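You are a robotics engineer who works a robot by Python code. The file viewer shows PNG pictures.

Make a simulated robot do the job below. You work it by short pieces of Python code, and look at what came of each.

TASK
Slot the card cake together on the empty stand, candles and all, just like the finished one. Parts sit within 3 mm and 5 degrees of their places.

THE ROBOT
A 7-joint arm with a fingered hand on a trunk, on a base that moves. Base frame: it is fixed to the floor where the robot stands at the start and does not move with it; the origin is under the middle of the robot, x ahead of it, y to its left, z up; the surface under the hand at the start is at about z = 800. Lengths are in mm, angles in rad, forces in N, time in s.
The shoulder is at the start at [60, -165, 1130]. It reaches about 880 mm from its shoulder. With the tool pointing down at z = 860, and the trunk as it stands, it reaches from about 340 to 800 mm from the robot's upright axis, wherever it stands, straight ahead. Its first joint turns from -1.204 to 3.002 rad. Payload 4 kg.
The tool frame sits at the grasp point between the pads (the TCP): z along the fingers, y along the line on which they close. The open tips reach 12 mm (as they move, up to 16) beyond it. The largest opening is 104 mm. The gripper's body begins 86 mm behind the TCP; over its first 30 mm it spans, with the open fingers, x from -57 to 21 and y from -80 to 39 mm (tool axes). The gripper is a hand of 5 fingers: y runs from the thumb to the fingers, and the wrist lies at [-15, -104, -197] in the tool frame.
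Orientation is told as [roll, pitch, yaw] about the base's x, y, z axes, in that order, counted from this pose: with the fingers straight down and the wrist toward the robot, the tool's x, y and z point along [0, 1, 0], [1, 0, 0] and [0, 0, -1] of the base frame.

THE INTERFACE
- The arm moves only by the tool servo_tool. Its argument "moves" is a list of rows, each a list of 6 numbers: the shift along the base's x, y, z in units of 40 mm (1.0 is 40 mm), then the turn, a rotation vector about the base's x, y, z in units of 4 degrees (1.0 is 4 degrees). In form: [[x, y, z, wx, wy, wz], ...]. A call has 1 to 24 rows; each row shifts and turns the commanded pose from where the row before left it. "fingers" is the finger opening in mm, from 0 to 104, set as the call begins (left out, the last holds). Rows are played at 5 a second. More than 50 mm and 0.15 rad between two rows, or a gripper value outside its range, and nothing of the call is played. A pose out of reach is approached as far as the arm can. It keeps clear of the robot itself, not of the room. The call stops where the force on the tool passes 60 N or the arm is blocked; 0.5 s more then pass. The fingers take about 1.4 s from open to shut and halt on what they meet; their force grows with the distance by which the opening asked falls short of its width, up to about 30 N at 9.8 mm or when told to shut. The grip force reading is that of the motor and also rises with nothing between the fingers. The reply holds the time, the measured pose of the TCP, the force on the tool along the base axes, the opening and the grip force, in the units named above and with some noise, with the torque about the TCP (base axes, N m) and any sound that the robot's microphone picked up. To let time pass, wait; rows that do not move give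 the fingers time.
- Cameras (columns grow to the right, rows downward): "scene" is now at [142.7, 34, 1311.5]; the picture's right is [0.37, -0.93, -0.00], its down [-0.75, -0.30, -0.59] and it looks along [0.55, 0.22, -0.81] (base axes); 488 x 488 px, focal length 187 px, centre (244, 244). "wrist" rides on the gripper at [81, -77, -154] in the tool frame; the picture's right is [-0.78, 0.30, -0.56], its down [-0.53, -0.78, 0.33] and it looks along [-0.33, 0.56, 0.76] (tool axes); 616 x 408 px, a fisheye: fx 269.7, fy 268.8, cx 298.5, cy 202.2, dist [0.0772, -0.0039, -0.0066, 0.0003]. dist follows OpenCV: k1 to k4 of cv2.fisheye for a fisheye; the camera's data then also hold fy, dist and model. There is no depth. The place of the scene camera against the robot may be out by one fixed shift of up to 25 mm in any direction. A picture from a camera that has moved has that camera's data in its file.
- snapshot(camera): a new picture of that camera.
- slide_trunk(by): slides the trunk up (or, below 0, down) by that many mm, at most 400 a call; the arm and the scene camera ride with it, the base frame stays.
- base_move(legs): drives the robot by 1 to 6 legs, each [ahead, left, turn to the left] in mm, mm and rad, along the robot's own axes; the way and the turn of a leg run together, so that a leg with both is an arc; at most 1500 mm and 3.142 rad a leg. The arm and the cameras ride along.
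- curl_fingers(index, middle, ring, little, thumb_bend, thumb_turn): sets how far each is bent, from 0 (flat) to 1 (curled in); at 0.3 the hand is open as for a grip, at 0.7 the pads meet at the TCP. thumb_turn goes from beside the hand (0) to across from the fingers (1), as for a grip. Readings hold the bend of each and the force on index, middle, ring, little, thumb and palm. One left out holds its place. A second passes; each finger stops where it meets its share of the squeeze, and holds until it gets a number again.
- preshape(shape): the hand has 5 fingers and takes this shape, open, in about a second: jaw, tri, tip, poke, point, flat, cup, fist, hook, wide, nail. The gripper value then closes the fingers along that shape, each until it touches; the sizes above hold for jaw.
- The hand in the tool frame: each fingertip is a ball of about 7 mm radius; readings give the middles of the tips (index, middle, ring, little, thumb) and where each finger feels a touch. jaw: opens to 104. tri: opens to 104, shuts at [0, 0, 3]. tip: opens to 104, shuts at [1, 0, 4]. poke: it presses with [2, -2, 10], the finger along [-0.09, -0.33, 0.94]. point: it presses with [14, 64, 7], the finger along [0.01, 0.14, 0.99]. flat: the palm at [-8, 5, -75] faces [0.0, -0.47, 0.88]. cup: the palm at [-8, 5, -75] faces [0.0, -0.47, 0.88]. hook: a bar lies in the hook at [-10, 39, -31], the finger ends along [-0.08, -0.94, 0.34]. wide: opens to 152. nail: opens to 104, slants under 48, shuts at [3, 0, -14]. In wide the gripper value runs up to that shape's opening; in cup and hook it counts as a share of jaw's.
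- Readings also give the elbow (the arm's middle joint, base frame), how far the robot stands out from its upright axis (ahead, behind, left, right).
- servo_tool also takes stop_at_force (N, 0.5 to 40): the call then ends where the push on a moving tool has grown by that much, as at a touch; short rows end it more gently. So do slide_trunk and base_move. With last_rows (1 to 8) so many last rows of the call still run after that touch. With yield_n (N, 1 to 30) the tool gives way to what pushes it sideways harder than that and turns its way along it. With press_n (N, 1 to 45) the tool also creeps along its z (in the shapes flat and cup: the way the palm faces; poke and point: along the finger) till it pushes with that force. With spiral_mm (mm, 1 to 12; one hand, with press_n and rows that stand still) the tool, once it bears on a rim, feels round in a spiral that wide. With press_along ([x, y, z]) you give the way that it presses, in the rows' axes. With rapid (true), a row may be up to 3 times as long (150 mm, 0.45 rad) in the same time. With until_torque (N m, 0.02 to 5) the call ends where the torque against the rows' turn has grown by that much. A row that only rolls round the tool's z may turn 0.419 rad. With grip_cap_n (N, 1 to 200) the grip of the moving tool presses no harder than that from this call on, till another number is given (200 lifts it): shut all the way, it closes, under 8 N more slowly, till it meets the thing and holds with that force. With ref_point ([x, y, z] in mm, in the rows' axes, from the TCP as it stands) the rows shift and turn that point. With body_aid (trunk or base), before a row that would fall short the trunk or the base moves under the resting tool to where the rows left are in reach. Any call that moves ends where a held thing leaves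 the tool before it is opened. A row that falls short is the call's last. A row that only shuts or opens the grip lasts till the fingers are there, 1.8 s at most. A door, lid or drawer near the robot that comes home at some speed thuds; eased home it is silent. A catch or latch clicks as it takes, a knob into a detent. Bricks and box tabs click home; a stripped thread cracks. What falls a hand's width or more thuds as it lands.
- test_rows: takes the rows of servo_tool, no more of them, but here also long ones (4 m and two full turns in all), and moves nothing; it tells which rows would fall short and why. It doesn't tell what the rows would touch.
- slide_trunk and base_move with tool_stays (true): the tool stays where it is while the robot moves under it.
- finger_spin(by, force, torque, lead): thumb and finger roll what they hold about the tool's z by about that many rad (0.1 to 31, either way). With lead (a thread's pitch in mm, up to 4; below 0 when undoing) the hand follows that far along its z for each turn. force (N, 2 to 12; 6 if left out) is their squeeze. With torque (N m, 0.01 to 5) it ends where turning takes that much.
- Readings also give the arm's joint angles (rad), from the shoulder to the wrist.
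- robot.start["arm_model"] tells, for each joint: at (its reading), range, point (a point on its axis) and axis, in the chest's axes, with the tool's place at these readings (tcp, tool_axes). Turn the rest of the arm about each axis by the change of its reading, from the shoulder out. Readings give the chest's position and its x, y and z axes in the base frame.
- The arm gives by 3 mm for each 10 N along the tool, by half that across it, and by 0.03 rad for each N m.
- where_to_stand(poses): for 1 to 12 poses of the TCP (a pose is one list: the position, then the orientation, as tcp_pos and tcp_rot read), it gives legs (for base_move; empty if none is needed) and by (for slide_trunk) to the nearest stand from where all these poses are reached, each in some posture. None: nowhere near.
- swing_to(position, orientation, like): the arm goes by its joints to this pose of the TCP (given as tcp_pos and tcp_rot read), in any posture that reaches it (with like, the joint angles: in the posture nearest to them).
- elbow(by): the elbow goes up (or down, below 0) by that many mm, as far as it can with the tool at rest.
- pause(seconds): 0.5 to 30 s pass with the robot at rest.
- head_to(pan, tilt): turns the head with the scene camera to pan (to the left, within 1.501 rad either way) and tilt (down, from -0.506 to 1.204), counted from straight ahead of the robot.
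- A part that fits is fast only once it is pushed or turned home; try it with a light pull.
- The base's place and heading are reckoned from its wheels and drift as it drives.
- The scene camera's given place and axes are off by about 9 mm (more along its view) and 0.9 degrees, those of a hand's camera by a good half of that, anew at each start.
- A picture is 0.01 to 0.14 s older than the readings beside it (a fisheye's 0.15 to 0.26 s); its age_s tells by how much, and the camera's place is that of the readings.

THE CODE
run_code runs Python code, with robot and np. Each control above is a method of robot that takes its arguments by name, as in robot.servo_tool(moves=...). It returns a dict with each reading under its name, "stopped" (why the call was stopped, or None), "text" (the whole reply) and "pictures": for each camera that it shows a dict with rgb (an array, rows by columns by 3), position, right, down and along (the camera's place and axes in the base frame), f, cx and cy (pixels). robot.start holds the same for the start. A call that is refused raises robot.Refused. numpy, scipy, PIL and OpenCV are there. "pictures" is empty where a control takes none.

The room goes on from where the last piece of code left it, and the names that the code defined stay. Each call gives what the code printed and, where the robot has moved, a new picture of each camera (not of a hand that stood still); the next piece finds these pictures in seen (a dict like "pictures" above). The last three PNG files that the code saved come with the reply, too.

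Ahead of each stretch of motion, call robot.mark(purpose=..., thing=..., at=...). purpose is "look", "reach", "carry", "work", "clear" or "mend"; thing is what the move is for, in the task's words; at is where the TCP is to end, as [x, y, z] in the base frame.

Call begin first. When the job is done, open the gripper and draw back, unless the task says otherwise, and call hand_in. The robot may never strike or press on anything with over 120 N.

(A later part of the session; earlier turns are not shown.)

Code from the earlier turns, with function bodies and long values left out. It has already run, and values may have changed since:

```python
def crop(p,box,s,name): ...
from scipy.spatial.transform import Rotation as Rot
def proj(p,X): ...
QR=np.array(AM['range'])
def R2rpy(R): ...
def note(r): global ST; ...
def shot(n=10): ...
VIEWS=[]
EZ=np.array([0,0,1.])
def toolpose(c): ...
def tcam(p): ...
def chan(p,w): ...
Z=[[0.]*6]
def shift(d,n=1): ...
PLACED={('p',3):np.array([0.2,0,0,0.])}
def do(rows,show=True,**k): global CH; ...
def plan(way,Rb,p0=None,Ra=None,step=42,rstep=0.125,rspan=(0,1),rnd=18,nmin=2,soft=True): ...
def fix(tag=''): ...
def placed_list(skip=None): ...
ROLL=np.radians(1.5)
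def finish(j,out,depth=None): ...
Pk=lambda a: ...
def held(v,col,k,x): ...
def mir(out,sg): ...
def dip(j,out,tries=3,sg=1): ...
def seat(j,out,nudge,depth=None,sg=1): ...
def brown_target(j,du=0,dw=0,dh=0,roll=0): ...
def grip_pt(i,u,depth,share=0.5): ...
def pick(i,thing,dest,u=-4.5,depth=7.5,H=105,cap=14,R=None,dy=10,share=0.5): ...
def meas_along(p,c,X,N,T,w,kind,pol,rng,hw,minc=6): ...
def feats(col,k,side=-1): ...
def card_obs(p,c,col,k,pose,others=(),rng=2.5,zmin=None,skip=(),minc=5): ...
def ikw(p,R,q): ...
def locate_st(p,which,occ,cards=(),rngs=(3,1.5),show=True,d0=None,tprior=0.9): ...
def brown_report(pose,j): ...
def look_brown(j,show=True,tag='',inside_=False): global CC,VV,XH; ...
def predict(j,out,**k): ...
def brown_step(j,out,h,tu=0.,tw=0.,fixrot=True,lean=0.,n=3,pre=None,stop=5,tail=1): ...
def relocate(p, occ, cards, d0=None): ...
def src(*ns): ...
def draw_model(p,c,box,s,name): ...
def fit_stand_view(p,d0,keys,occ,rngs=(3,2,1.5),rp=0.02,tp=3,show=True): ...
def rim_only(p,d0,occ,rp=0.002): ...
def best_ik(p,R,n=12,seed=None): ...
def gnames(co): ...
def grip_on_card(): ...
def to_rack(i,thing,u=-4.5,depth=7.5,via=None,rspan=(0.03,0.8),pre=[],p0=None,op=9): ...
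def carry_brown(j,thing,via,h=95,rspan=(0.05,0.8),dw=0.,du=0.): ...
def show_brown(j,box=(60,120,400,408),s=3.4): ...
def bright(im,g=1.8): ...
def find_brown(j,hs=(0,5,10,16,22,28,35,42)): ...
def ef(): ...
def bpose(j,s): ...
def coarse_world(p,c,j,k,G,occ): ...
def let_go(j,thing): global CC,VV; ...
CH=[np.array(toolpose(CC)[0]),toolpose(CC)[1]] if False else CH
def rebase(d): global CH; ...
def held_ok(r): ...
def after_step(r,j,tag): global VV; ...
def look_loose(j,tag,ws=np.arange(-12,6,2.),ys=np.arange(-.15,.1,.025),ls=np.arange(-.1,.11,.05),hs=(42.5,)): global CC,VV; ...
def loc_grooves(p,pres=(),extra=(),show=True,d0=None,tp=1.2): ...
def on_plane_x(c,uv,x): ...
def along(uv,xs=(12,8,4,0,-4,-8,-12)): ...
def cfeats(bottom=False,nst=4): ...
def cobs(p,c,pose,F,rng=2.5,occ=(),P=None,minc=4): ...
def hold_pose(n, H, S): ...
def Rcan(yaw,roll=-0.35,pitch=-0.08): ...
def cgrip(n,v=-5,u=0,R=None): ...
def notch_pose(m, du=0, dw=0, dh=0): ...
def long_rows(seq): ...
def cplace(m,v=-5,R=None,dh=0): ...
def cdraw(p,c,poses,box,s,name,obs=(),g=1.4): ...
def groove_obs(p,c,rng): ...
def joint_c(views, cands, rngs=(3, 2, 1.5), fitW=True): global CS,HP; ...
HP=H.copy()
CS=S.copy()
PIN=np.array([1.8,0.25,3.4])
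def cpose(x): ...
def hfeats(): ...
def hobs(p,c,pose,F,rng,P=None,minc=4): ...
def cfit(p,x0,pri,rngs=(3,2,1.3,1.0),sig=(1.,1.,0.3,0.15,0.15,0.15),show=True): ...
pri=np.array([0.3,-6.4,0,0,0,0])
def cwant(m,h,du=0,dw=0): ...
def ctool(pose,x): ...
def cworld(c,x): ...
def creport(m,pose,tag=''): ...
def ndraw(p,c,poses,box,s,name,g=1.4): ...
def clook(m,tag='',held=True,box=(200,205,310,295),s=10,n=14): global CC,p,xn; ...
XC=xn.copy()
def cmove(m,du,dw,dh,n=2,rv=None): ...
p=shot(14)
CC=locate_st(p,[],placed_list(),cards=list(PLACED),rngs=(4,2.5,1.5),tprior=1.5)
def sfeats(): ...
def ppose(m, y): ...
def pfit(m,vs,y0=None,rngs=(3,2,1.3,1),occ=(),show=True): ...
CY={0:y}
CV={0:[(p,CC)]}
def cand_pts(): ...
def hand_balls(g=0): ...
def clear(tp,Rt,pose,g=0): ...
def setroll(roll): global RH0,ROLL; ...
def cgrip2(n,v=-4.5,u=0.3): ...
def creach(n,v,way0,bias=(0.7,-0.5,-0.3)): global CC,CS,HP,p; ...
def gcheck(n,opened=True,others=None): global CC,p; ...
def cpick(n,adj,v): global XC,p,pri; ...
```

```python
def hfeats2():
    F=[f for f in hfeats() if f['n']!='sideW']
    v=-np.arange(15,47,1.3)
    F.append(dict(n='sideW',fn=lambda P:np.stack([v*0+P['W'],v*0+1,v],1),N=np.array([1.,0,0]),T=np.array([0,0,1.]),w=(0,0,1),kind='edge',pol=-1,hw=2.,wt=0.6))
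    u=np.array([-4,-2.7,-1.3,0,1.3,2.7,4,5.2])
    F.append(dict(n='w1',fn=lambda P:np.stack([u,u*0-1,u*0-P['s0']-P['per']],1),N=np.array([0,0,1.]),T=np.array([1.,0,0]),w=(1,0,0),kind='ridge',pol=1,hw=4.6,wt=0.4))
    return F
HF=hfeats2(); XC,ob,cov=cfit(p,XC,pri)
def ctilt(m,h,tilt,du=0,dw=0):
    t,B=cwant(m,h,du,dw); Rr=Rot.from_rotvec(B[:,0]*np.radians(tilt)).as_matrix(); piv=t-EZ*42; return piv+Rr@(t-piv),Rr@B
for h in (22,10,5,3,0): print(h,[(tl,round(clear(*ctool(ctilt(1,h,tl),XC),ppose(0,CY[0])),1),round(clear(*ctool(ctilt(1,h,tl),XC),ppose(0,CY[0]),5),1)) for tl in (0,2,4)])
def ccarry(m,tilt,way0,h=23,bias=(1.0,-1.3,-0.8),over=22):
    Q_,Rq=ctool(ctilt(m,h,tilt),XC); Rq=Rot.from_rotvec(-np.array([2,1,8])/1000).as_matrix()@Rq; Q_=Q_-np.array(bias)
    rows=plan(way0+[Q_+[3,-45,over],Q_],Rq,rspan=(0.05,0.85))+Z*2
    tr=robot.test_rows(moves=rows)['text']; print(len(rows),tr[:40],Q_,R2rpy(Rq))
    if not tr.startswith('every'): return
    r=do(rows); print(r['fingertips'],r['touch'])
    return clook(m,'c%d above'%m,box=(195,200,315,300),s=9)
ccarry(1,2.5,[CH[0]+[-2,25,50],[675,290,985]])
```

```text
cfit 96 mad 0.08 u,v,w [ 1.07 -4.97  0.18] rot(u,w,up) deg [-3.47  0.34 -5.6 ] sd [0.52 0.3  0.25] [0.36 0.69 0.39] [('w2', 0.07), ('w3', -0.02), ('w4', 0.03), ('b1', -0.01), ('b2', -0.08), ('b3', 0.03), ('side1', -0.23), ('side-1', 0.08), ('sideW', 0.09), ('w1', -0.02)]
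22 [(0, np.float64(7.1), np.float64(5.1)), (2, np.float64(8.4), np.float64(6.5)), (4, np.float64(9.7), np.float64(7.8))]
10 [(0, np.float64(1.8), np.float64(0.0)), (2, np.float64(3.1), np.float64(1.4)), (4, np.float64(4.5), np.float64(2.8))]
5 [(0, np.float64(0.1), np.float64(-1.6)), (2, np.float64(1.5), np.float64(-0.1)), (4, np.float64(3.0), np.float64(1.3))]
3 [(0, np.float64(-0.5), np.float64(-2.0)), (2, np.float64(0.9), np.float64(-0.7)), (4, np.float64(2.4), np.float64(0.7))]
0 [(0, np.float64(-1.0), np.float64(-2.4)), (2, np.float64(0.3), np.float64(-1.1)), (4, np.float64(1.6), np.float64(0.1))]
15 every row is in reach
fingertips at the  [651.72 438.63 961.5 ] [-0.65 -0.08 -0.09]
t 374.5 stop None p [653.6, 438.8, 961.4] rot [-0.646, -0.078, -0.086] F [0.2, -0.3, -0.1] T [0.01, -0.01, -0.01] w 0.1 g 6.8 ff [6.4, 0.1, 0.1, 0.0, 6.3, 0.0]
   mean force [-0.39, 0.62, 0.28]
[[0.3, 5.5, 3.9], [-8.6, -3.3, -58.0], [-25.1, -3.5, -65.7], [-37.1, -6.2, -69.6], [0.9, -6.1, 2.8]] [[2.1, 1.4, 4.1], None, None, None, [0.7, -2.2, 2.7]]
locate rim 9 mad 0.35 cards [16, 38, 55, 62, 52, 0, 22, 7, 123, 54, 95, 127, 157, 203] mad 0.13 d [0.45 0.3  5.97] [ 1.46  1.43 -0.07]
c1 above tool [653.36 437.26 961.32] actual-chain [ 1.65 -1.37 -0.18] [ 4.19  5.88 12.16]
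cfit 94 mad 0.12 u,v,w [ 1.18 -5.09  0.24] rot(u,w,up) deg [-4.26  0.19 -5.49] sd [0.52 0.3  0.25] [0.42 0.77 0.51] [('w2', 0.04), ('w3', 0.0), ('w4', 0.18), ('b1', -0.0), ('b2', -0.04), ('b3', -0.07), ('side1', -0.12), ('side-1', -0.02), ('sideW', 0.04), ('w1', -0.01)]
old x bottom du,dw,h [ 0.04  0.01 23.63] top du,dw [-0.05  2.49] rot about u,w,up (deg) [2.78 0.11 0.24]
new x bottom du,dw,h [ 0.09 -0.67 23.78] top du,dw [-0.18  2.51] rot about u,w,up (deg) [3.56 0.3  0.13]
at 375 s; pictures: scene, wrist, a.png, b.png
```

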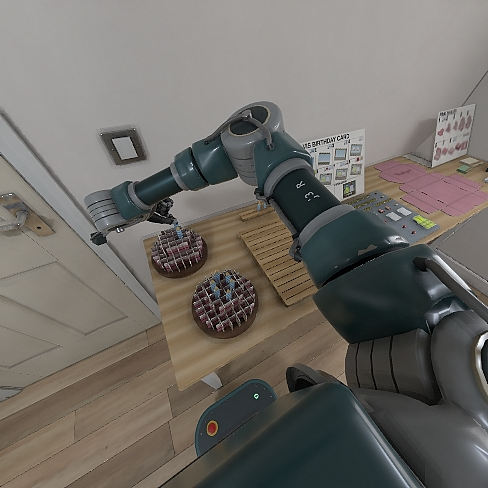

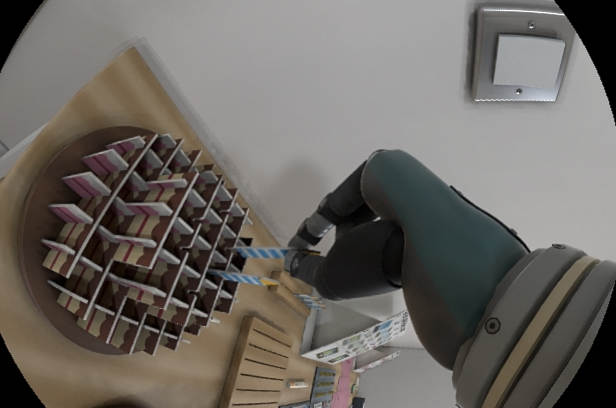

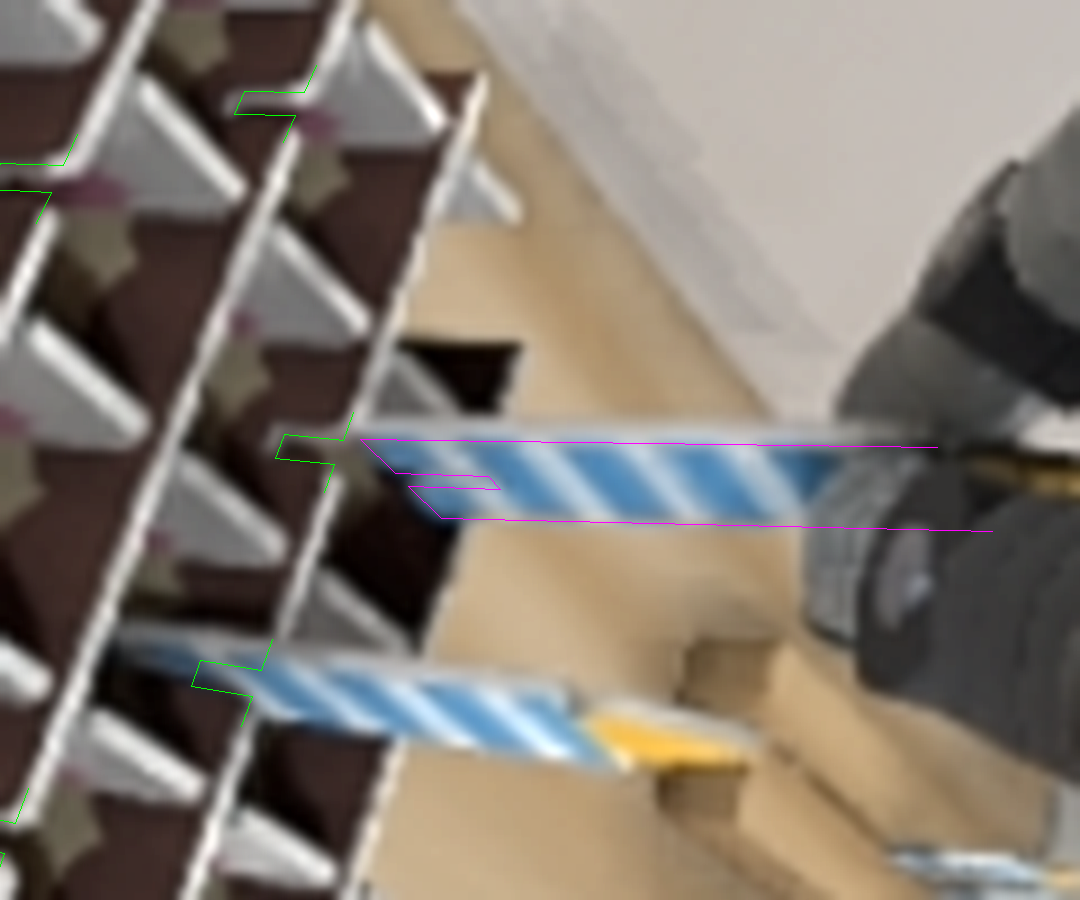

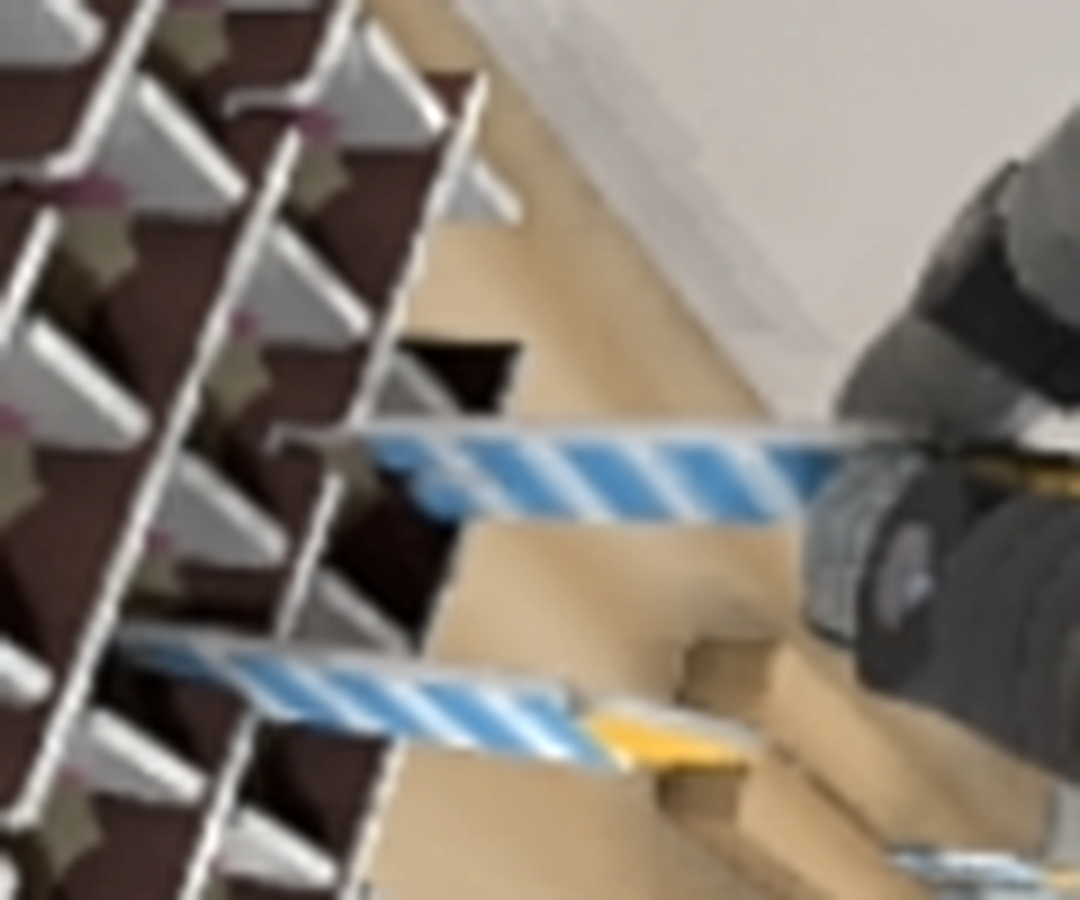

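```python
XC=(XC+xn)/2; y,_=pfit(0,CV[0]+[(p,CC)],CY[0]); CV[0].append((p,CC)); CY[0]=y
r=do(cmove(1,-0.2,1.0,-6,2)+shift([0,0,-6.5],3)+Z,stop_at_force=2.5); print(r['fingertips'],r['touch'])
clook(1,'c1 h11',box=(200,205,320,305),s=9)
```

```text
candle 0 223 mad 0.09 du,dw,h [-0.28  0.84 -0.92] rot u,w,up deg [ 0.16 -0.04 -0.52] sd [0.23 0.1  0.23] [0.16 0.45 0.3 ]
t 376.0 stop stopped in row 5: the force on the tool changed by as much as was asked; the commanded pose now lies on the row's line, as far along as the tool got p [653.6, 438.1, 953.9] rot [-0.646, -0.077, -0.086] F [-0.7, -0.7, -0.2] T [-0.01, 0.01, 0.01] w 0.1 g 6.9 ff [6.3, 0.1, 0.1, 0.0, 6.4, 0.0]
[[0.3, 5.5, 3.9], [-8.6, -3.3, -58.0], [-25.1, -3.5, -65.7], [-37.1, -6.2, -69.6], [-1.0, -7.3, 2.7]] [[1.0, 1.1, 4.0], None, None, None, [0.7, -0.6, 2.8]]
locate rim 8 mad 0.18 cards [16, 34, 52, 58, 49, 0, 22, 6, 121, 45, 93, 128, 156, 202] mad 0.13 d [0.44 0.83 4.32] [ 0.57  0.31 -1.6 ]
c1 h11 tool [654.54 436.77 953.24] actual-chain [ 0.94 -1.33 -0.66] [0.2  1.02 7.66]
cfit 91 mad 0.12 u,v,w [ 1.13 -6.4   0.11] rot(u,w,up) deg [-6.71  1.74 -7.92] sd [0.54 0.31 0.24] [0.44 0.83 0.48] [('w2', -0.04), ('w3', 0.09), ('w4', 0.12), ('b1', -0.06), ('b2', -0.07), ('b3', -0.02), ('side1', -0.09), ('side-1', -0.06), ('sideW', 0.08), ('w1', 0.08)]
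old x bottom du,dw,h [-0.38  0.88 15.62] top du,dw [-0.55  3.69] rot about u,w,up (deg) [3.15 0.21 0.27]
new x bottom du,dw,h [-1.55 -1.14 17.2 ] top du,dw [-0.4   4.23] rot about u,w,up (deg) [ 6.05 -1.15  2.65]
at 376 s; pictures: scene, wrist, a.png, b.png
```

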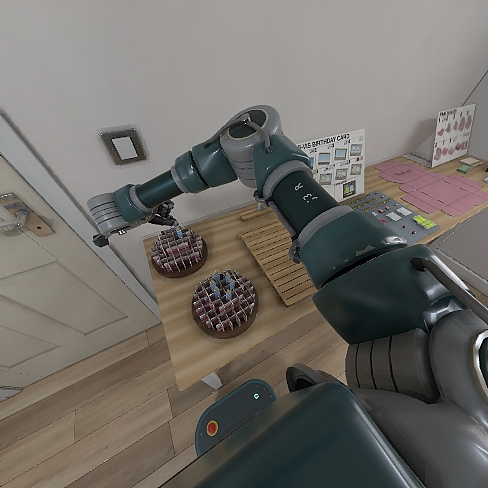

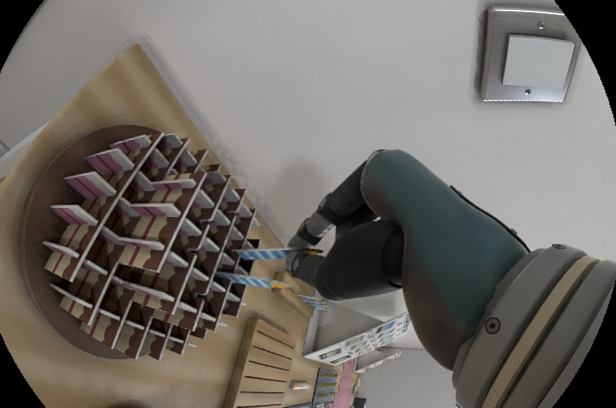

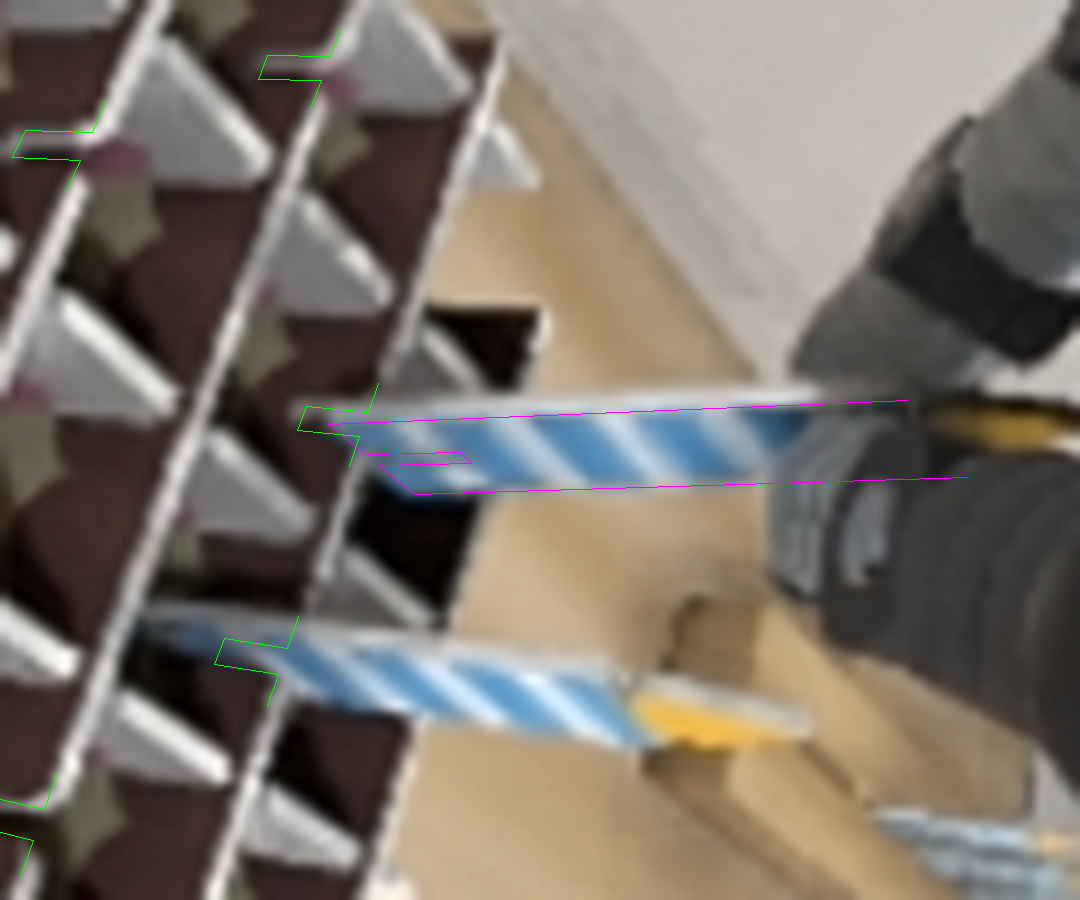

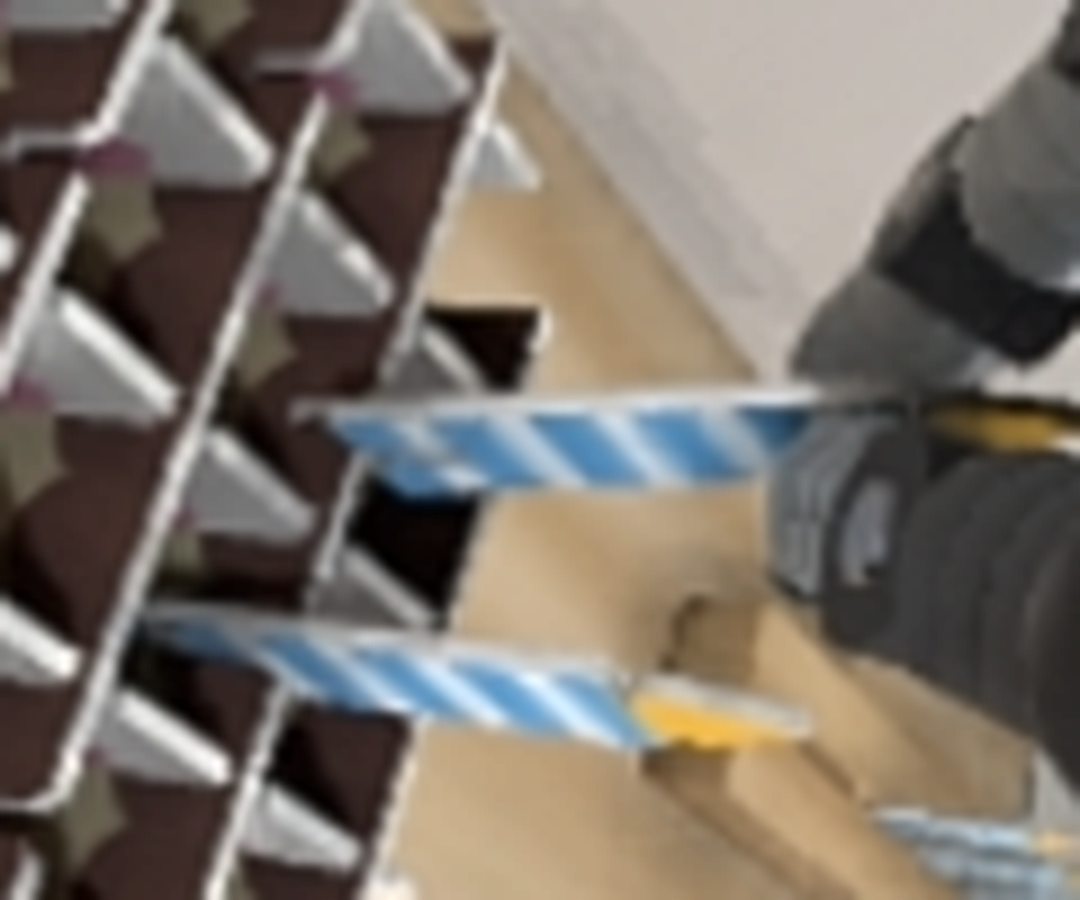

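```python
PIN=np.array([1.0,-0.15,3.4])
pri=np.array([0.0,-5.5,0,0,0,0])
xn,ob,cov=cfit(p,xn,pri); creport(1,cworld(CC,xn))
vs=CV[0]+[(p,CC)]; y,_=pfit(0,vs,CY[0])
y,_=pfit(0,vs[1:],CY[0])
# the notches themselves: profile along the top edges
def notch_meas(p,c,m):
    t,B=notch_pose(m); S=chan(p,(1,1,1)); w=np.arange(-7,7.01,0.1)
    uu=np.arange(-2.5,2.51,0.25); X=t+w[:,None,None]*B[:,1]+uu[None,:,None]*B[:,0]
    G=S(proj(c,X.reshape(-1,3))).reshape(len(w),len(uu)); prof=G[:,7:14].mean(1); far=np.abs(w)>4
    g=G[far].mean(0); g=np.clip(g-(g.min()+g.max())/2,0,None); uc=(g*uu).sum()/g.sum()
    hi=np.median(prof[far]); dpt=np.clip(hi-prof-0.45*(hi-prof.min()),0,None)*(np.abs(w)<4.5)
    return round(float(uc),2),round(float((dpt*w).sum()/dpt.sum()),2),round(float((dpt>0).sum()*0.1),1)
for pp,cc in vs: print(pp['id'],[notch_meas(pp,cc,m) for m in range(1,6)])
```

```text
cfit 92 mad 0.12 u,v,w [-0.   -6.33 -0.1 ] rot(u,w,up) deg [-6.54  1.72 -7.93] sd [0.54 0.31 0.24] [0.44 0.83 0.47] [('w2', -0.03), ('w3', 0.08), ('w4', 0.12), ('b1', -0.06), ('b2', -0.08), ('b3', -0.02), ('side1', -0.1), ('side-1', 0.03), ('sideW', 0.08), ('w1', 0.12)]
 bottom du,dw,h [-1.01 -1.33 17.53] top du,dw [0.12 3.9 ] rot about u,w,up (deg) [ 5.89 -1.14  2.66]
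candle 0 337 mad 0.10 du,dw,h [-0.29  0.86 -0.86] rot u,w,up deg [ 0.05 -0.12 -0.63] sd [0.21 0.08 0.18] [0.13 0.4  0.24]
candle 0 223 mad 0.12 du,dw,h [ 0.09  0.76 -0.5 ] rot u,w,up deg [-0.1  -0.44 -0.73] sd [0.32 0.11 0.31] [0.18 0.75 0.3 ]
171 [(-0.14, -0.64, 2.7), (-0.05, -0.76, 3.3), (-0.15, -1.06, 3.9), (-0.11, -0.91, 2.7), (-0.1, -1.06, 2.7)]
174 [(-0.02, 0.09, 4.3), (0.01, -0.27, 3.1), (-0.15, -0.96, 2.9), (-0.1, -0.59, 3.4), (-0.12, -0.83, 3.3)]
175 [(-0.03, 3.9, 1.5), (0.0, -0.52, 4.1), (-0.19, -0.82, 3.4), (-0.08, -0.57, 3.7), (-0.08, -0.73, 3.1)]
at 376 s; pictures: none, as the robot has not moved
```

```python
XC=xn.copy()
r=do(cmove(1,0.8,1.8,0.3,2,[-3.2,1.1,-2.6])+Z*2,stop_at_force=3); print(r['fingertips'],r['touch'])
clook(1,'c1 h17',box=(200,205,320,305),s=9)
```

```text
t 377.0 stop None p [651.7, 438.3, 953.9] rot [-0.624, -0.131, -0.141] F [-0.3, -0.1, -0.1] T [0.0, -0.01, -0.03] w 0.1 g 7.2 ff [6.5, 0.0, 0.0, 0.0, 6.5, 0.1]
   mean force [-0.36, -0.28, 0.74]
[[0.3, 5.5, 3.9], [-8.6, -3.3, -58.0], [-25.1, -3.5, -65.7], [-37.1, -6.2, -69.6], [-1.0, -6.9, 2.6]] [[1.3, 1.0, 4.3], None, None, None, [1.2, -1.1, 2.9]]
locate rim 8 mad 0.25 cards [13, 32, 50, 56, 47, 0, 22, 4, 121, 42, 83, 128, 164, 205] mad 0.14 d [0.19 1.87 5.62] [-0.59 -0.09 -1.09]
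c1 h17 tool [652.64 437.44 952.83] actual-chain [-0.14 -0.42 -1.58] [-2.49  1.36 -0.07]
cfit 86 mad 0.12 u,v,w [-0.34 -5.97 -0.11] rot(u,w,up) deg [-4.69  0.95 -5.9 ] sd [0.53 0.3  0.25] [0.43 0.79 0.5 ] [('w2', 0.11), ('w3', 0.08), ('w4', 0.03), ('b1', -0.09), ('b2', -0.04), ('b3', -0.19), ('side1', -0.12), ('side-1', -0.02), ('sideW', 0.04), ('w1', 0.0)]
old x bottom du,dw,h [ 0.56 -0.66 16.91] top du,dw [0.64 1.76] rot about u,w,up (deg) [ 2.71 -0.1  -0.36]
new x bottom du,dw,h [ 1.44  0.84 16.52] top du,dw [0.89 1.57] rot about u,w,up (deg) [ 0.83  0.6  -2.39]
at 377 s; pictures: scene, wrist, a.png, b.png
```

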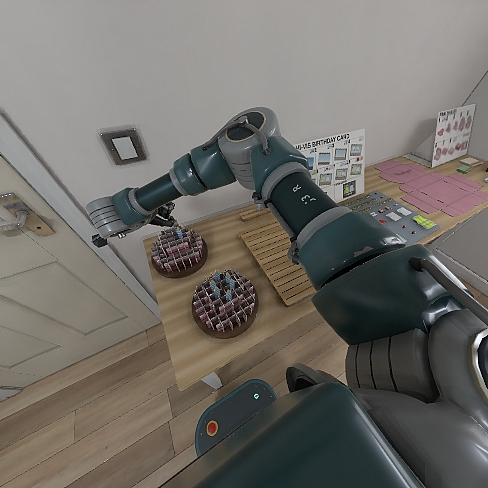

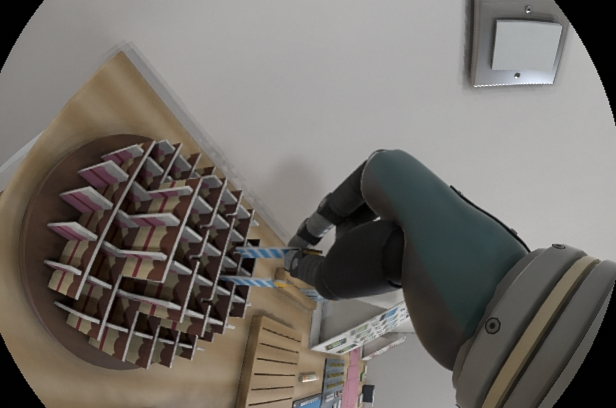

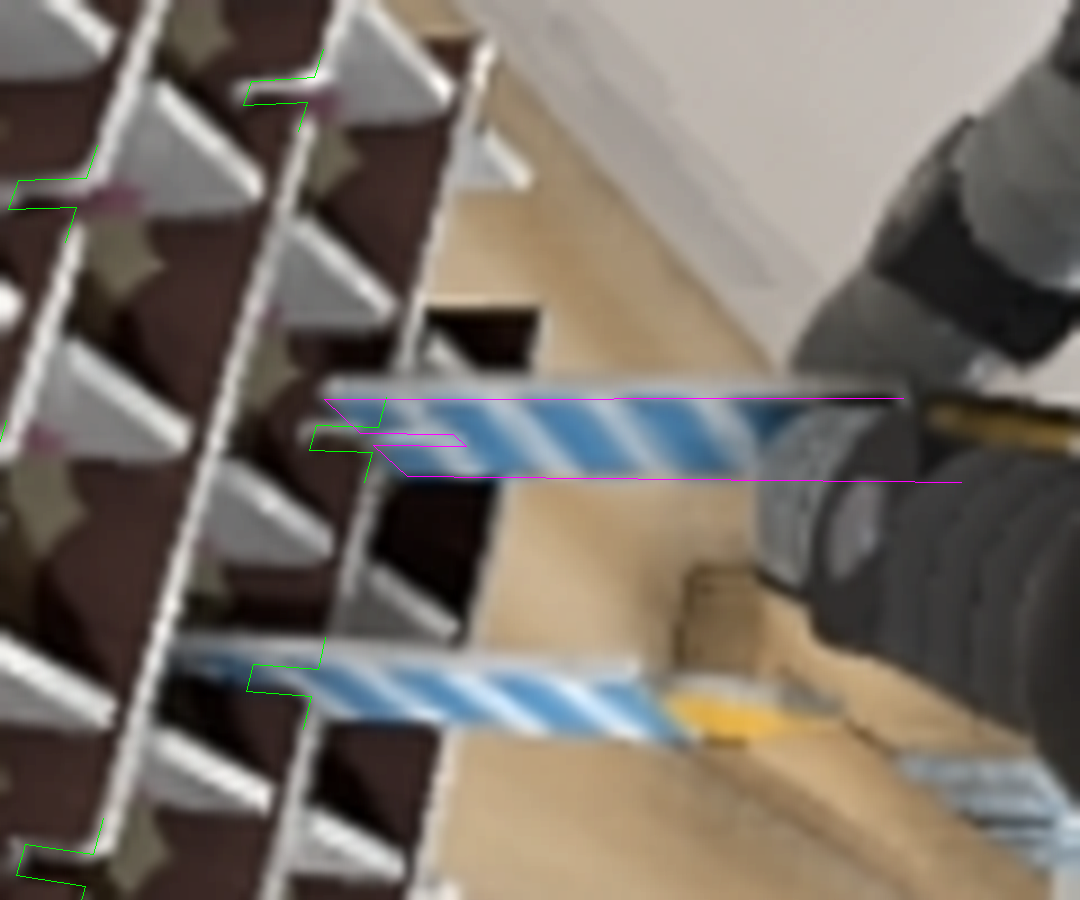

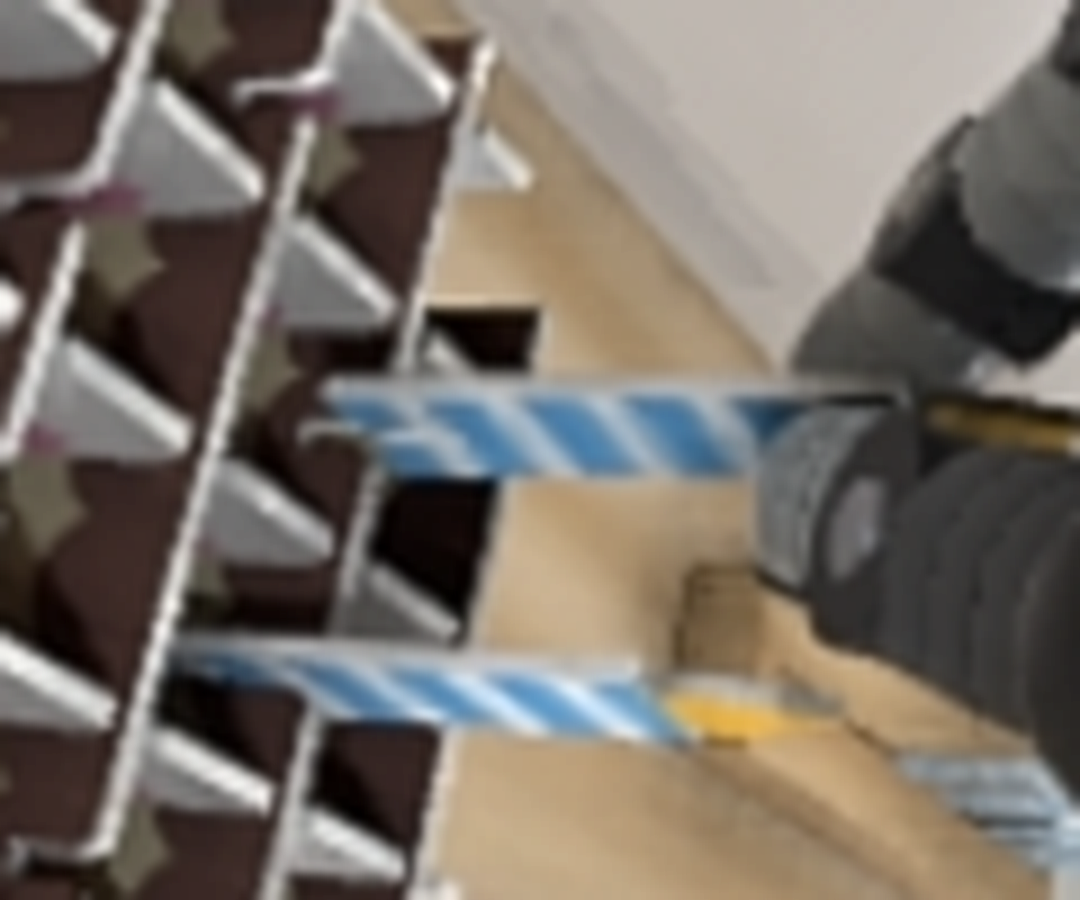

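```python
XC=xn.copy()
r=do(cmove(1,-1.4,-0.3,0,2,[1.4,-0.5,2.0])+shift([0,0,-2.5],2)+Z,stop_at_force=3); print(r['fingertips'],r['touch'])
clook(1,'c1 h14',box=(200,205,320,305),s=9)
```

```text
t 378.2 stop None p [652.6, 437.5, 950.2] rot [-0.638, -0.113, -0.101] F [-0.2, 0.1, -0.2] T [-0.03, 0.02, 0.0] w 0.1 g 6.8 ff [6.5, 0.0, 0.0, 0.0, 6.6, 0.0]
[[0.3, 5.5, 3.9], [-8.6, -3.3, -58.0], [-25.1, -3.5, -65.7], [-37.1, -6.2, -69.6], [-1.0, -6.9, 2.6]] [[0.9, 1.3, 4.3], None, None, None, [1.1, -0.8, 2.5]]
locate rim 8 mad 0.19 cards [15, 33, 49, 56, 47, 0, 22, 6, 120, 47, 86, 123, 154, 202] mad 0.14 d [0.43 0.54 5.16] [1.54 0.26 0.19]
c1 h14 tool [653.38 436.93 951.4 ] actual-chain [-0.23  0.04 -0.48] [-4.45 -2.84  2.53]
cfit 88 mad 0.09 u,v,w [-0.42 -6.04 -0.14] rot(u,w,up) deg [-4.55  1.01 -5.56] sd [0.51 0.3  0.25] [0.42 0.75 0.44] [('w2', 0.05), ('w3', 0.04), ('w4', 0.15), ('b1', -0.05), ('b2', -0.05), ('b3', -0.14), ('side1', -0.04), ('side-1', 0.01), ('sideW', 0.02), ('w1', 0.07)]
old x bottom du,dw,h [ 0.41  0.63 15.12] top du,dw [0.45 2.41] rot about u,w,up (deg) [ 1.99 -0.05 -0.26]
new x bottom du,dw,h [ 0.46  0.77 15.19] top du,dw [0.54 2.43] rot about u,w,up (deg) [ 1.86 -0.11 -0.6 ]
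at 378 s; pictures: scene, wrist, a.png, b.png
```

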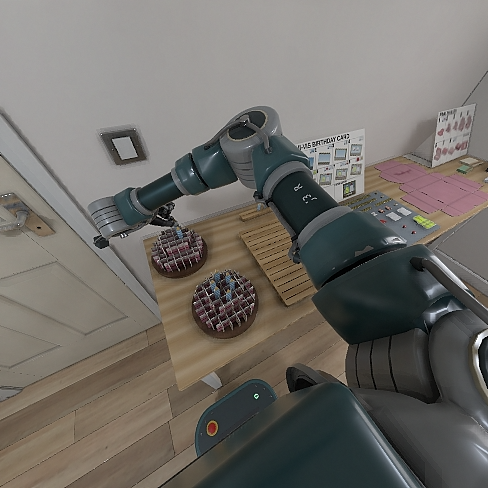

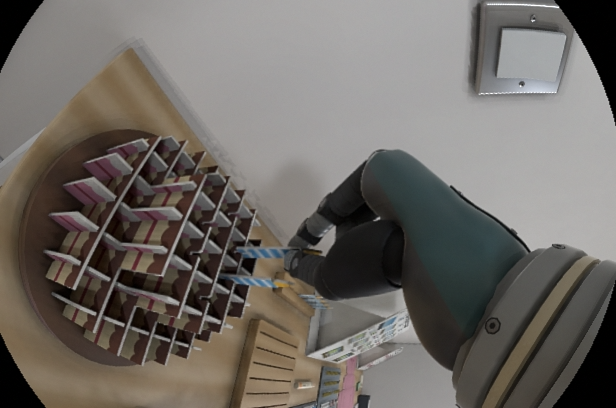

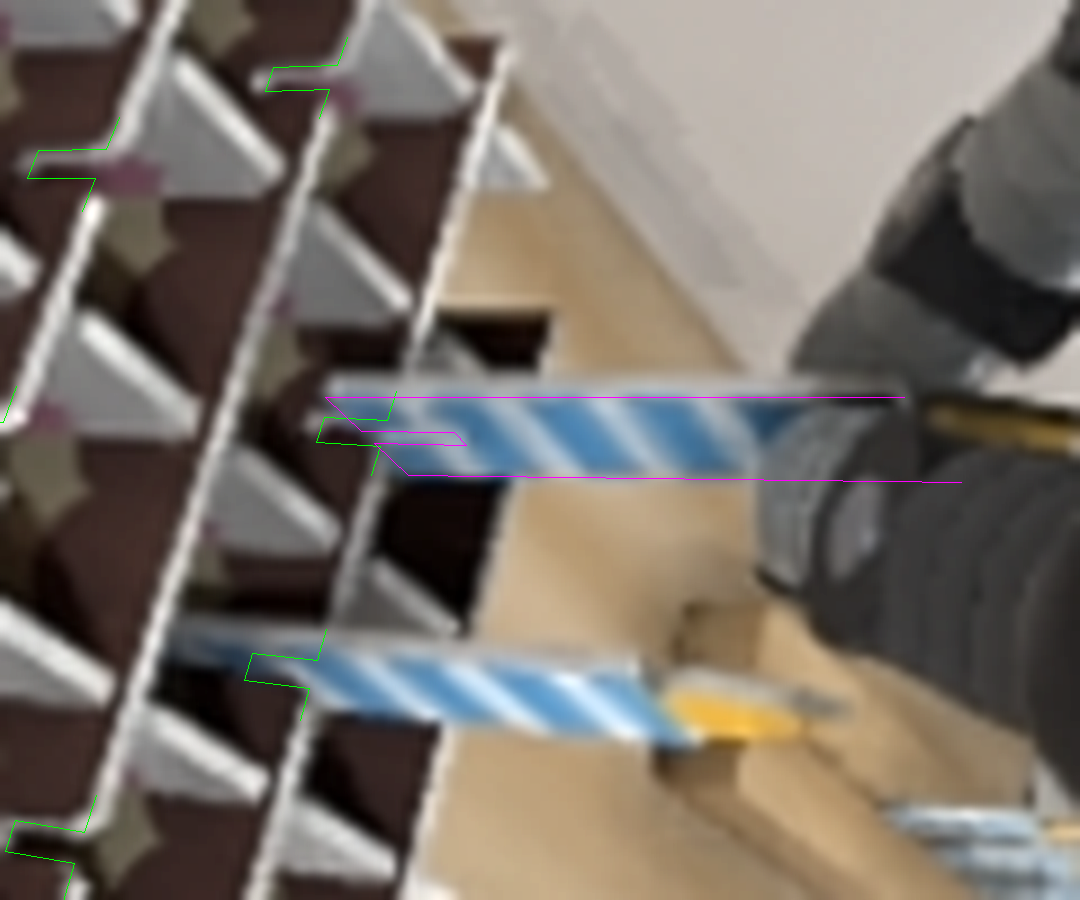

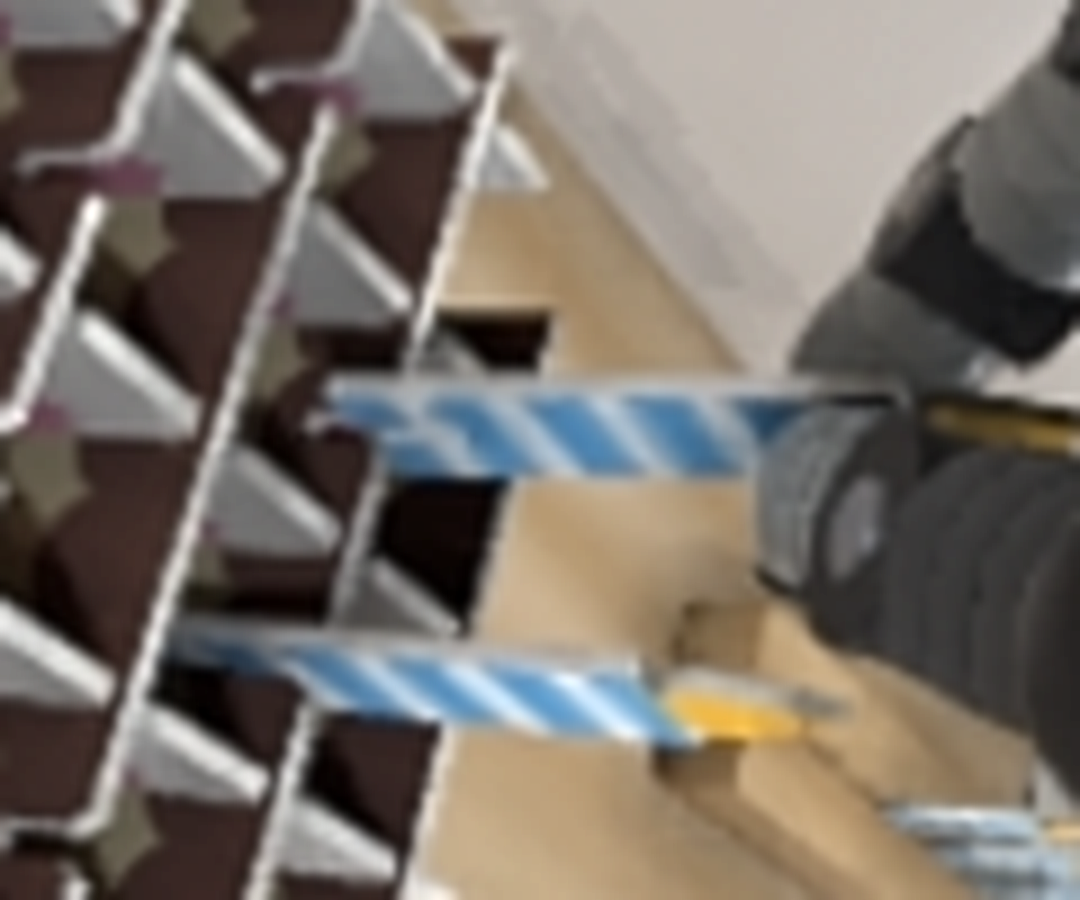

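```python
XC=xn.copy()
for h in (8,5,3): print(h,[(tl,round(float(clear(*ctool(ctilt(1,h,tl,0,0.7),XC),ppose(0,CY[0]))),1),round(float(clear(*ctool(ctilt(1,h,tl,0,0.7),XC),ppose(0,CY[0]),4)),1)) for tl in (2,3,4)])
r=do(cmove(1,-0.4,-0.5,-3,2,[1.2,0,0.5])+shift([0,0,-7.5],4)+Z,stop_at_force=3); print(r['fingertips'],r['touch'])
clook(1,'c1 h5',box=(205,205,325,305),s=9)
```

```text
8 [(2, 1.8, 0.5), (3, 2.5, 1.2), (4, 3.3, 1.9)]
5 [(2, 0.9, -0.4), (3, 1.6, 0.3), (4, 2.3, 1.0)]
3 [(2, 0.4, -0.8), (3, 1.1, -0.1), (4, 1.7, 0.5)]
t 379.8 stop None p [654.1, 436.6, 941.9] rot [-0.638, -0.093, -0.091] F [0.1, 0.0, -0.4] T [-0.02, 0.01, 0.0] w 0.1 g 6.7 ff [6.5, 0.0, 0.0, 0.1, 6.5, 0.0]
[[0.3, 5.5, 3.9], [-8.6, -3.3, -58.0], [-25.1, -3.5, -65.7], [-37.1, -6.2, -69.6], [-1.0, -6.9, 2.6]] [[1.4, 0.4, 3.9], None, None, None, [0.8, -1.6, 3.1]]
locate rim 8 mad 0.25 cards [16, 32, 49, 55, 45, 0, 22, 6, 119, 41, 77, 120, 158, 194] mad 0.13 d [-0.18  2.4   5.31] [-0.35  1.76 -0.05]
c1 h5 tool [653.72 436.27 941.81] actual-chain [-0.39 -0.22  0.47] [-2.53 -4.27  4.42]
cfit 91 mad 0.12 u,v,w [-0.32 -6.06 -0.11] rot(u,w,up) deg [-4.85  1.45 -5.99] sd [0.54 0.3  0.25] [0.44 0.82 0.44] [('w2', 0.05), ('w3', 0.11), ('w4', 0.04), ('b1', -0.03), ('b2', -0.21), ('b3', -0.17), ('side1', -0.04), ('side-1', -0.06), ('sideW', 0.04), ('w1', 0.04)]
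old x bottom du,dw,h [-0.12  0.18  5.63] top du,dw [-0.1   2.85] rot about u,w,up (deg) [ 2.98 -0.02  0.01]
new x bottom du,dw,h [-0.57 -0.09  5.66] top du,dw [-0.16  2.85] rot about u,w,up (deg) [ 3.3  -0.45  0.43]
at 380 s; pictures: scene, wrist, a.png, b.png
```

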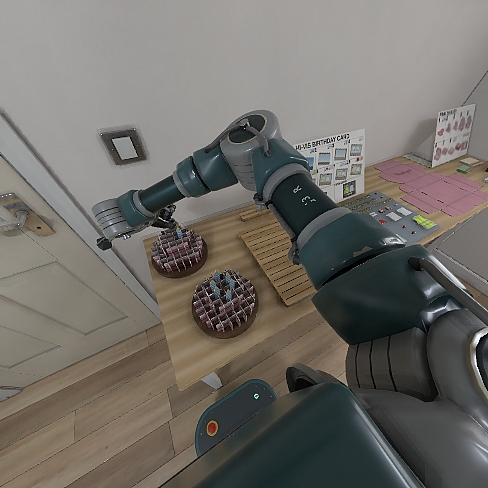

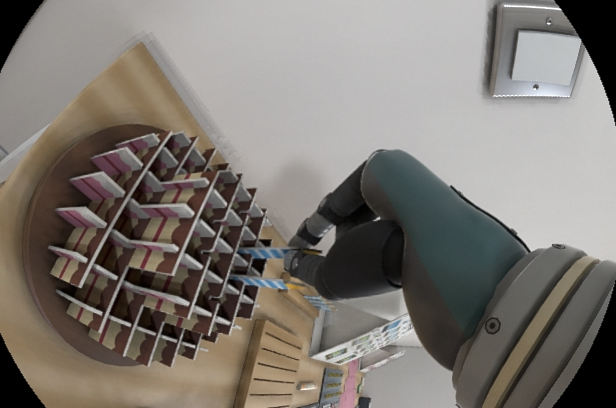

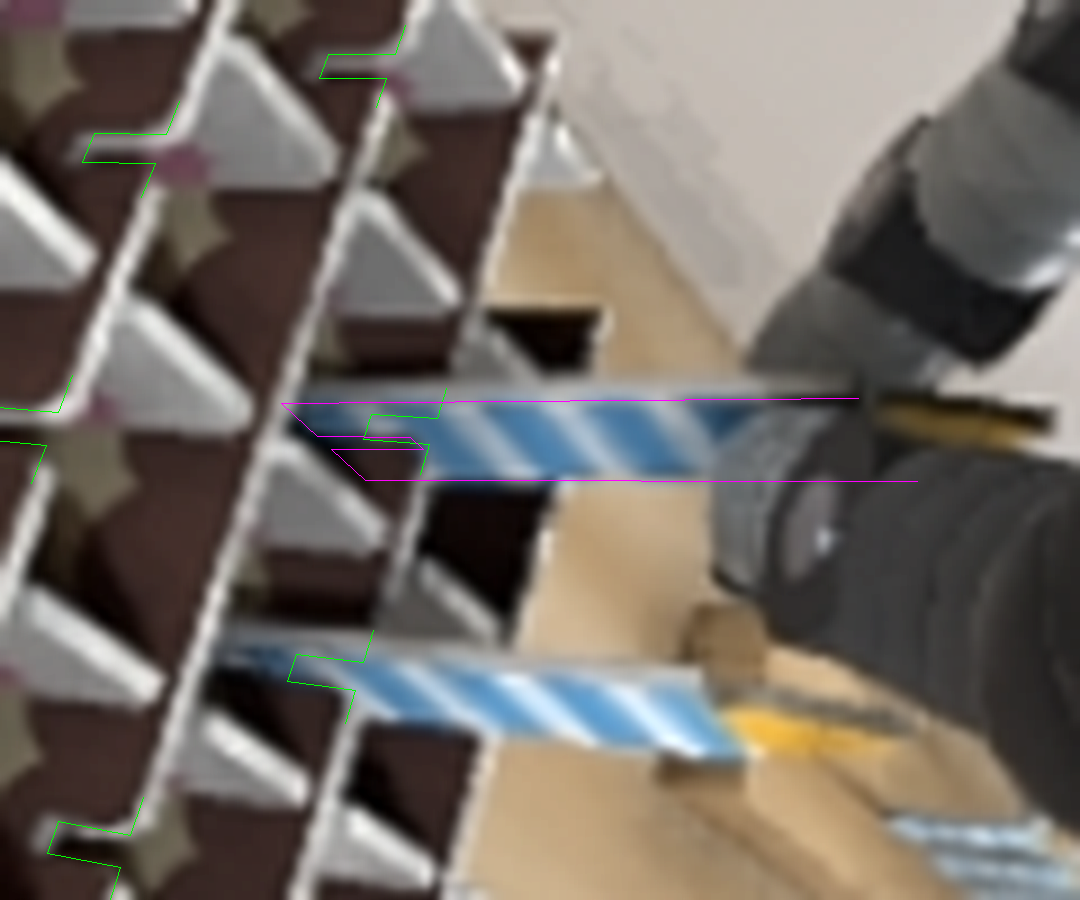

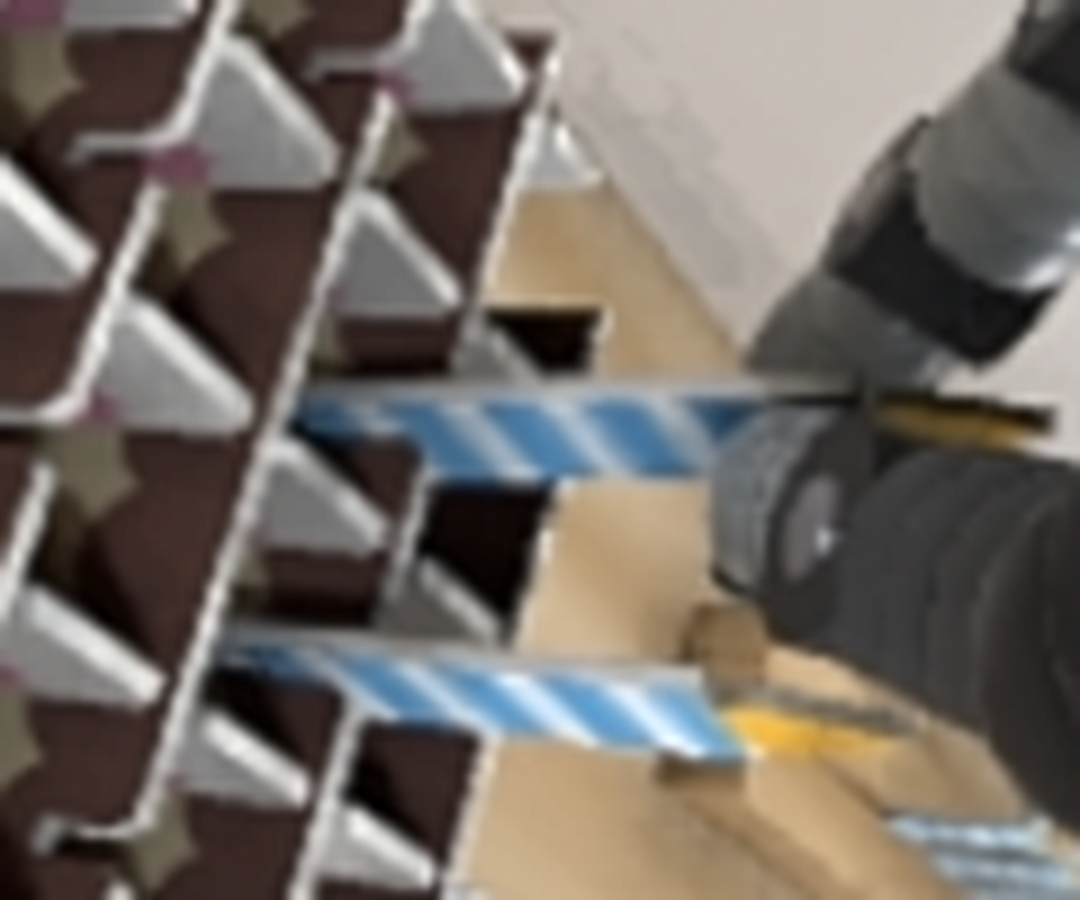

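```python
r=do(shift([0,0,-2.3],2),stop_at_force=3)
if not r['stopped']:
    robot.mark(purpose='clear',thing='candle 2 of 6',at=[float(x) for x in CH[0]+[0,0,30]])
    r=do(Z+shift([0.3,0,2],1)+shift([-0.8,0,6],1)+shift([-0.7,0,22],2)+Z,fingers=7); print(r['fingertips'])
    p=shot(14); p['open']=True; CC=locate_st(p,[],placed_list(),cards=list(PLACED),rngs=(4,2.5,1.5),tprior=1.5); fix('c1 released')
    y0,o0=pfit(0,[(p,CC)],CY[0]); y1,o1=pfit(1,[(p,CC)],[0,0.5,-0.8,0,0,0]); CY[1]=y1; CV[1]=[(p,CC)]
    cdraw(p,CC,[ppose(0,y0),ppose(1,y1)],(195,220,315,305),9,'a.png',o0+o1); bright(crop(p,(195,220,315,305),9,'b.png'),1.4).save('b.png')
```

```text
t 380.7 stop None p [653.4, 435.1, 939.0] rot [-0.638, -0.093, -0.091] F [0.6, -1.0, -0.5] T [0.01, 0.0, -0.01] w 0.1 g 6.8 ff [6.5, 0.0, 0.1, 0.0, 6.6, 0.1]
t 383.1 stop None p [652.2, 436.7, 969.8] rot [-0.636, -0.093, -0.091] F [-0.3, 0.1, 0.4] T [-0.01, 0.02, -0.01] w 6.2 g 0.0 ff [0.1, 0.0, 0.0, 0.1, 0.0, 0.0]
[[1.6, 11.0, 3.3], [-8.1, -4.1, -47.2], [-24.5, -7.6, -56.4], [-36.3, -8.2, -61.6], [-0.2, -11.3, 3.2]]
locate rim 9 mad 0.18 cards [15, 42, 59, 62, 55, 0, 22, 10, 122, 59, 93, 130, 172, 203] mad 0.13 d [0.42 0.47 5.29] [ 1.26  0.13 -0.65]
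c1 released tool [654.2  436.25 969.19] actual-chain [ 1.29 -0.24  0.14] [-1.96 -4.24  4.42]
candle 0 115 mad 0.10 du,dw,h [ 0.17  0.75 -0.56] rot u,w,up deg [ 0.04  0.13 -0.85] sd [0.33 0.14 0.42] [0.25 1.   0.4 ]
candle 1 115 mad 0.10 du,dw,h [ 0.17  0.45 -0.14] rot u,w,up deg [-0.4  -1.22  1.61] sd [0.32 0.16 0.37] [0.28 0.85 0.42]
at 383 s; pictures: scene, wrist, a.png, b.png
```

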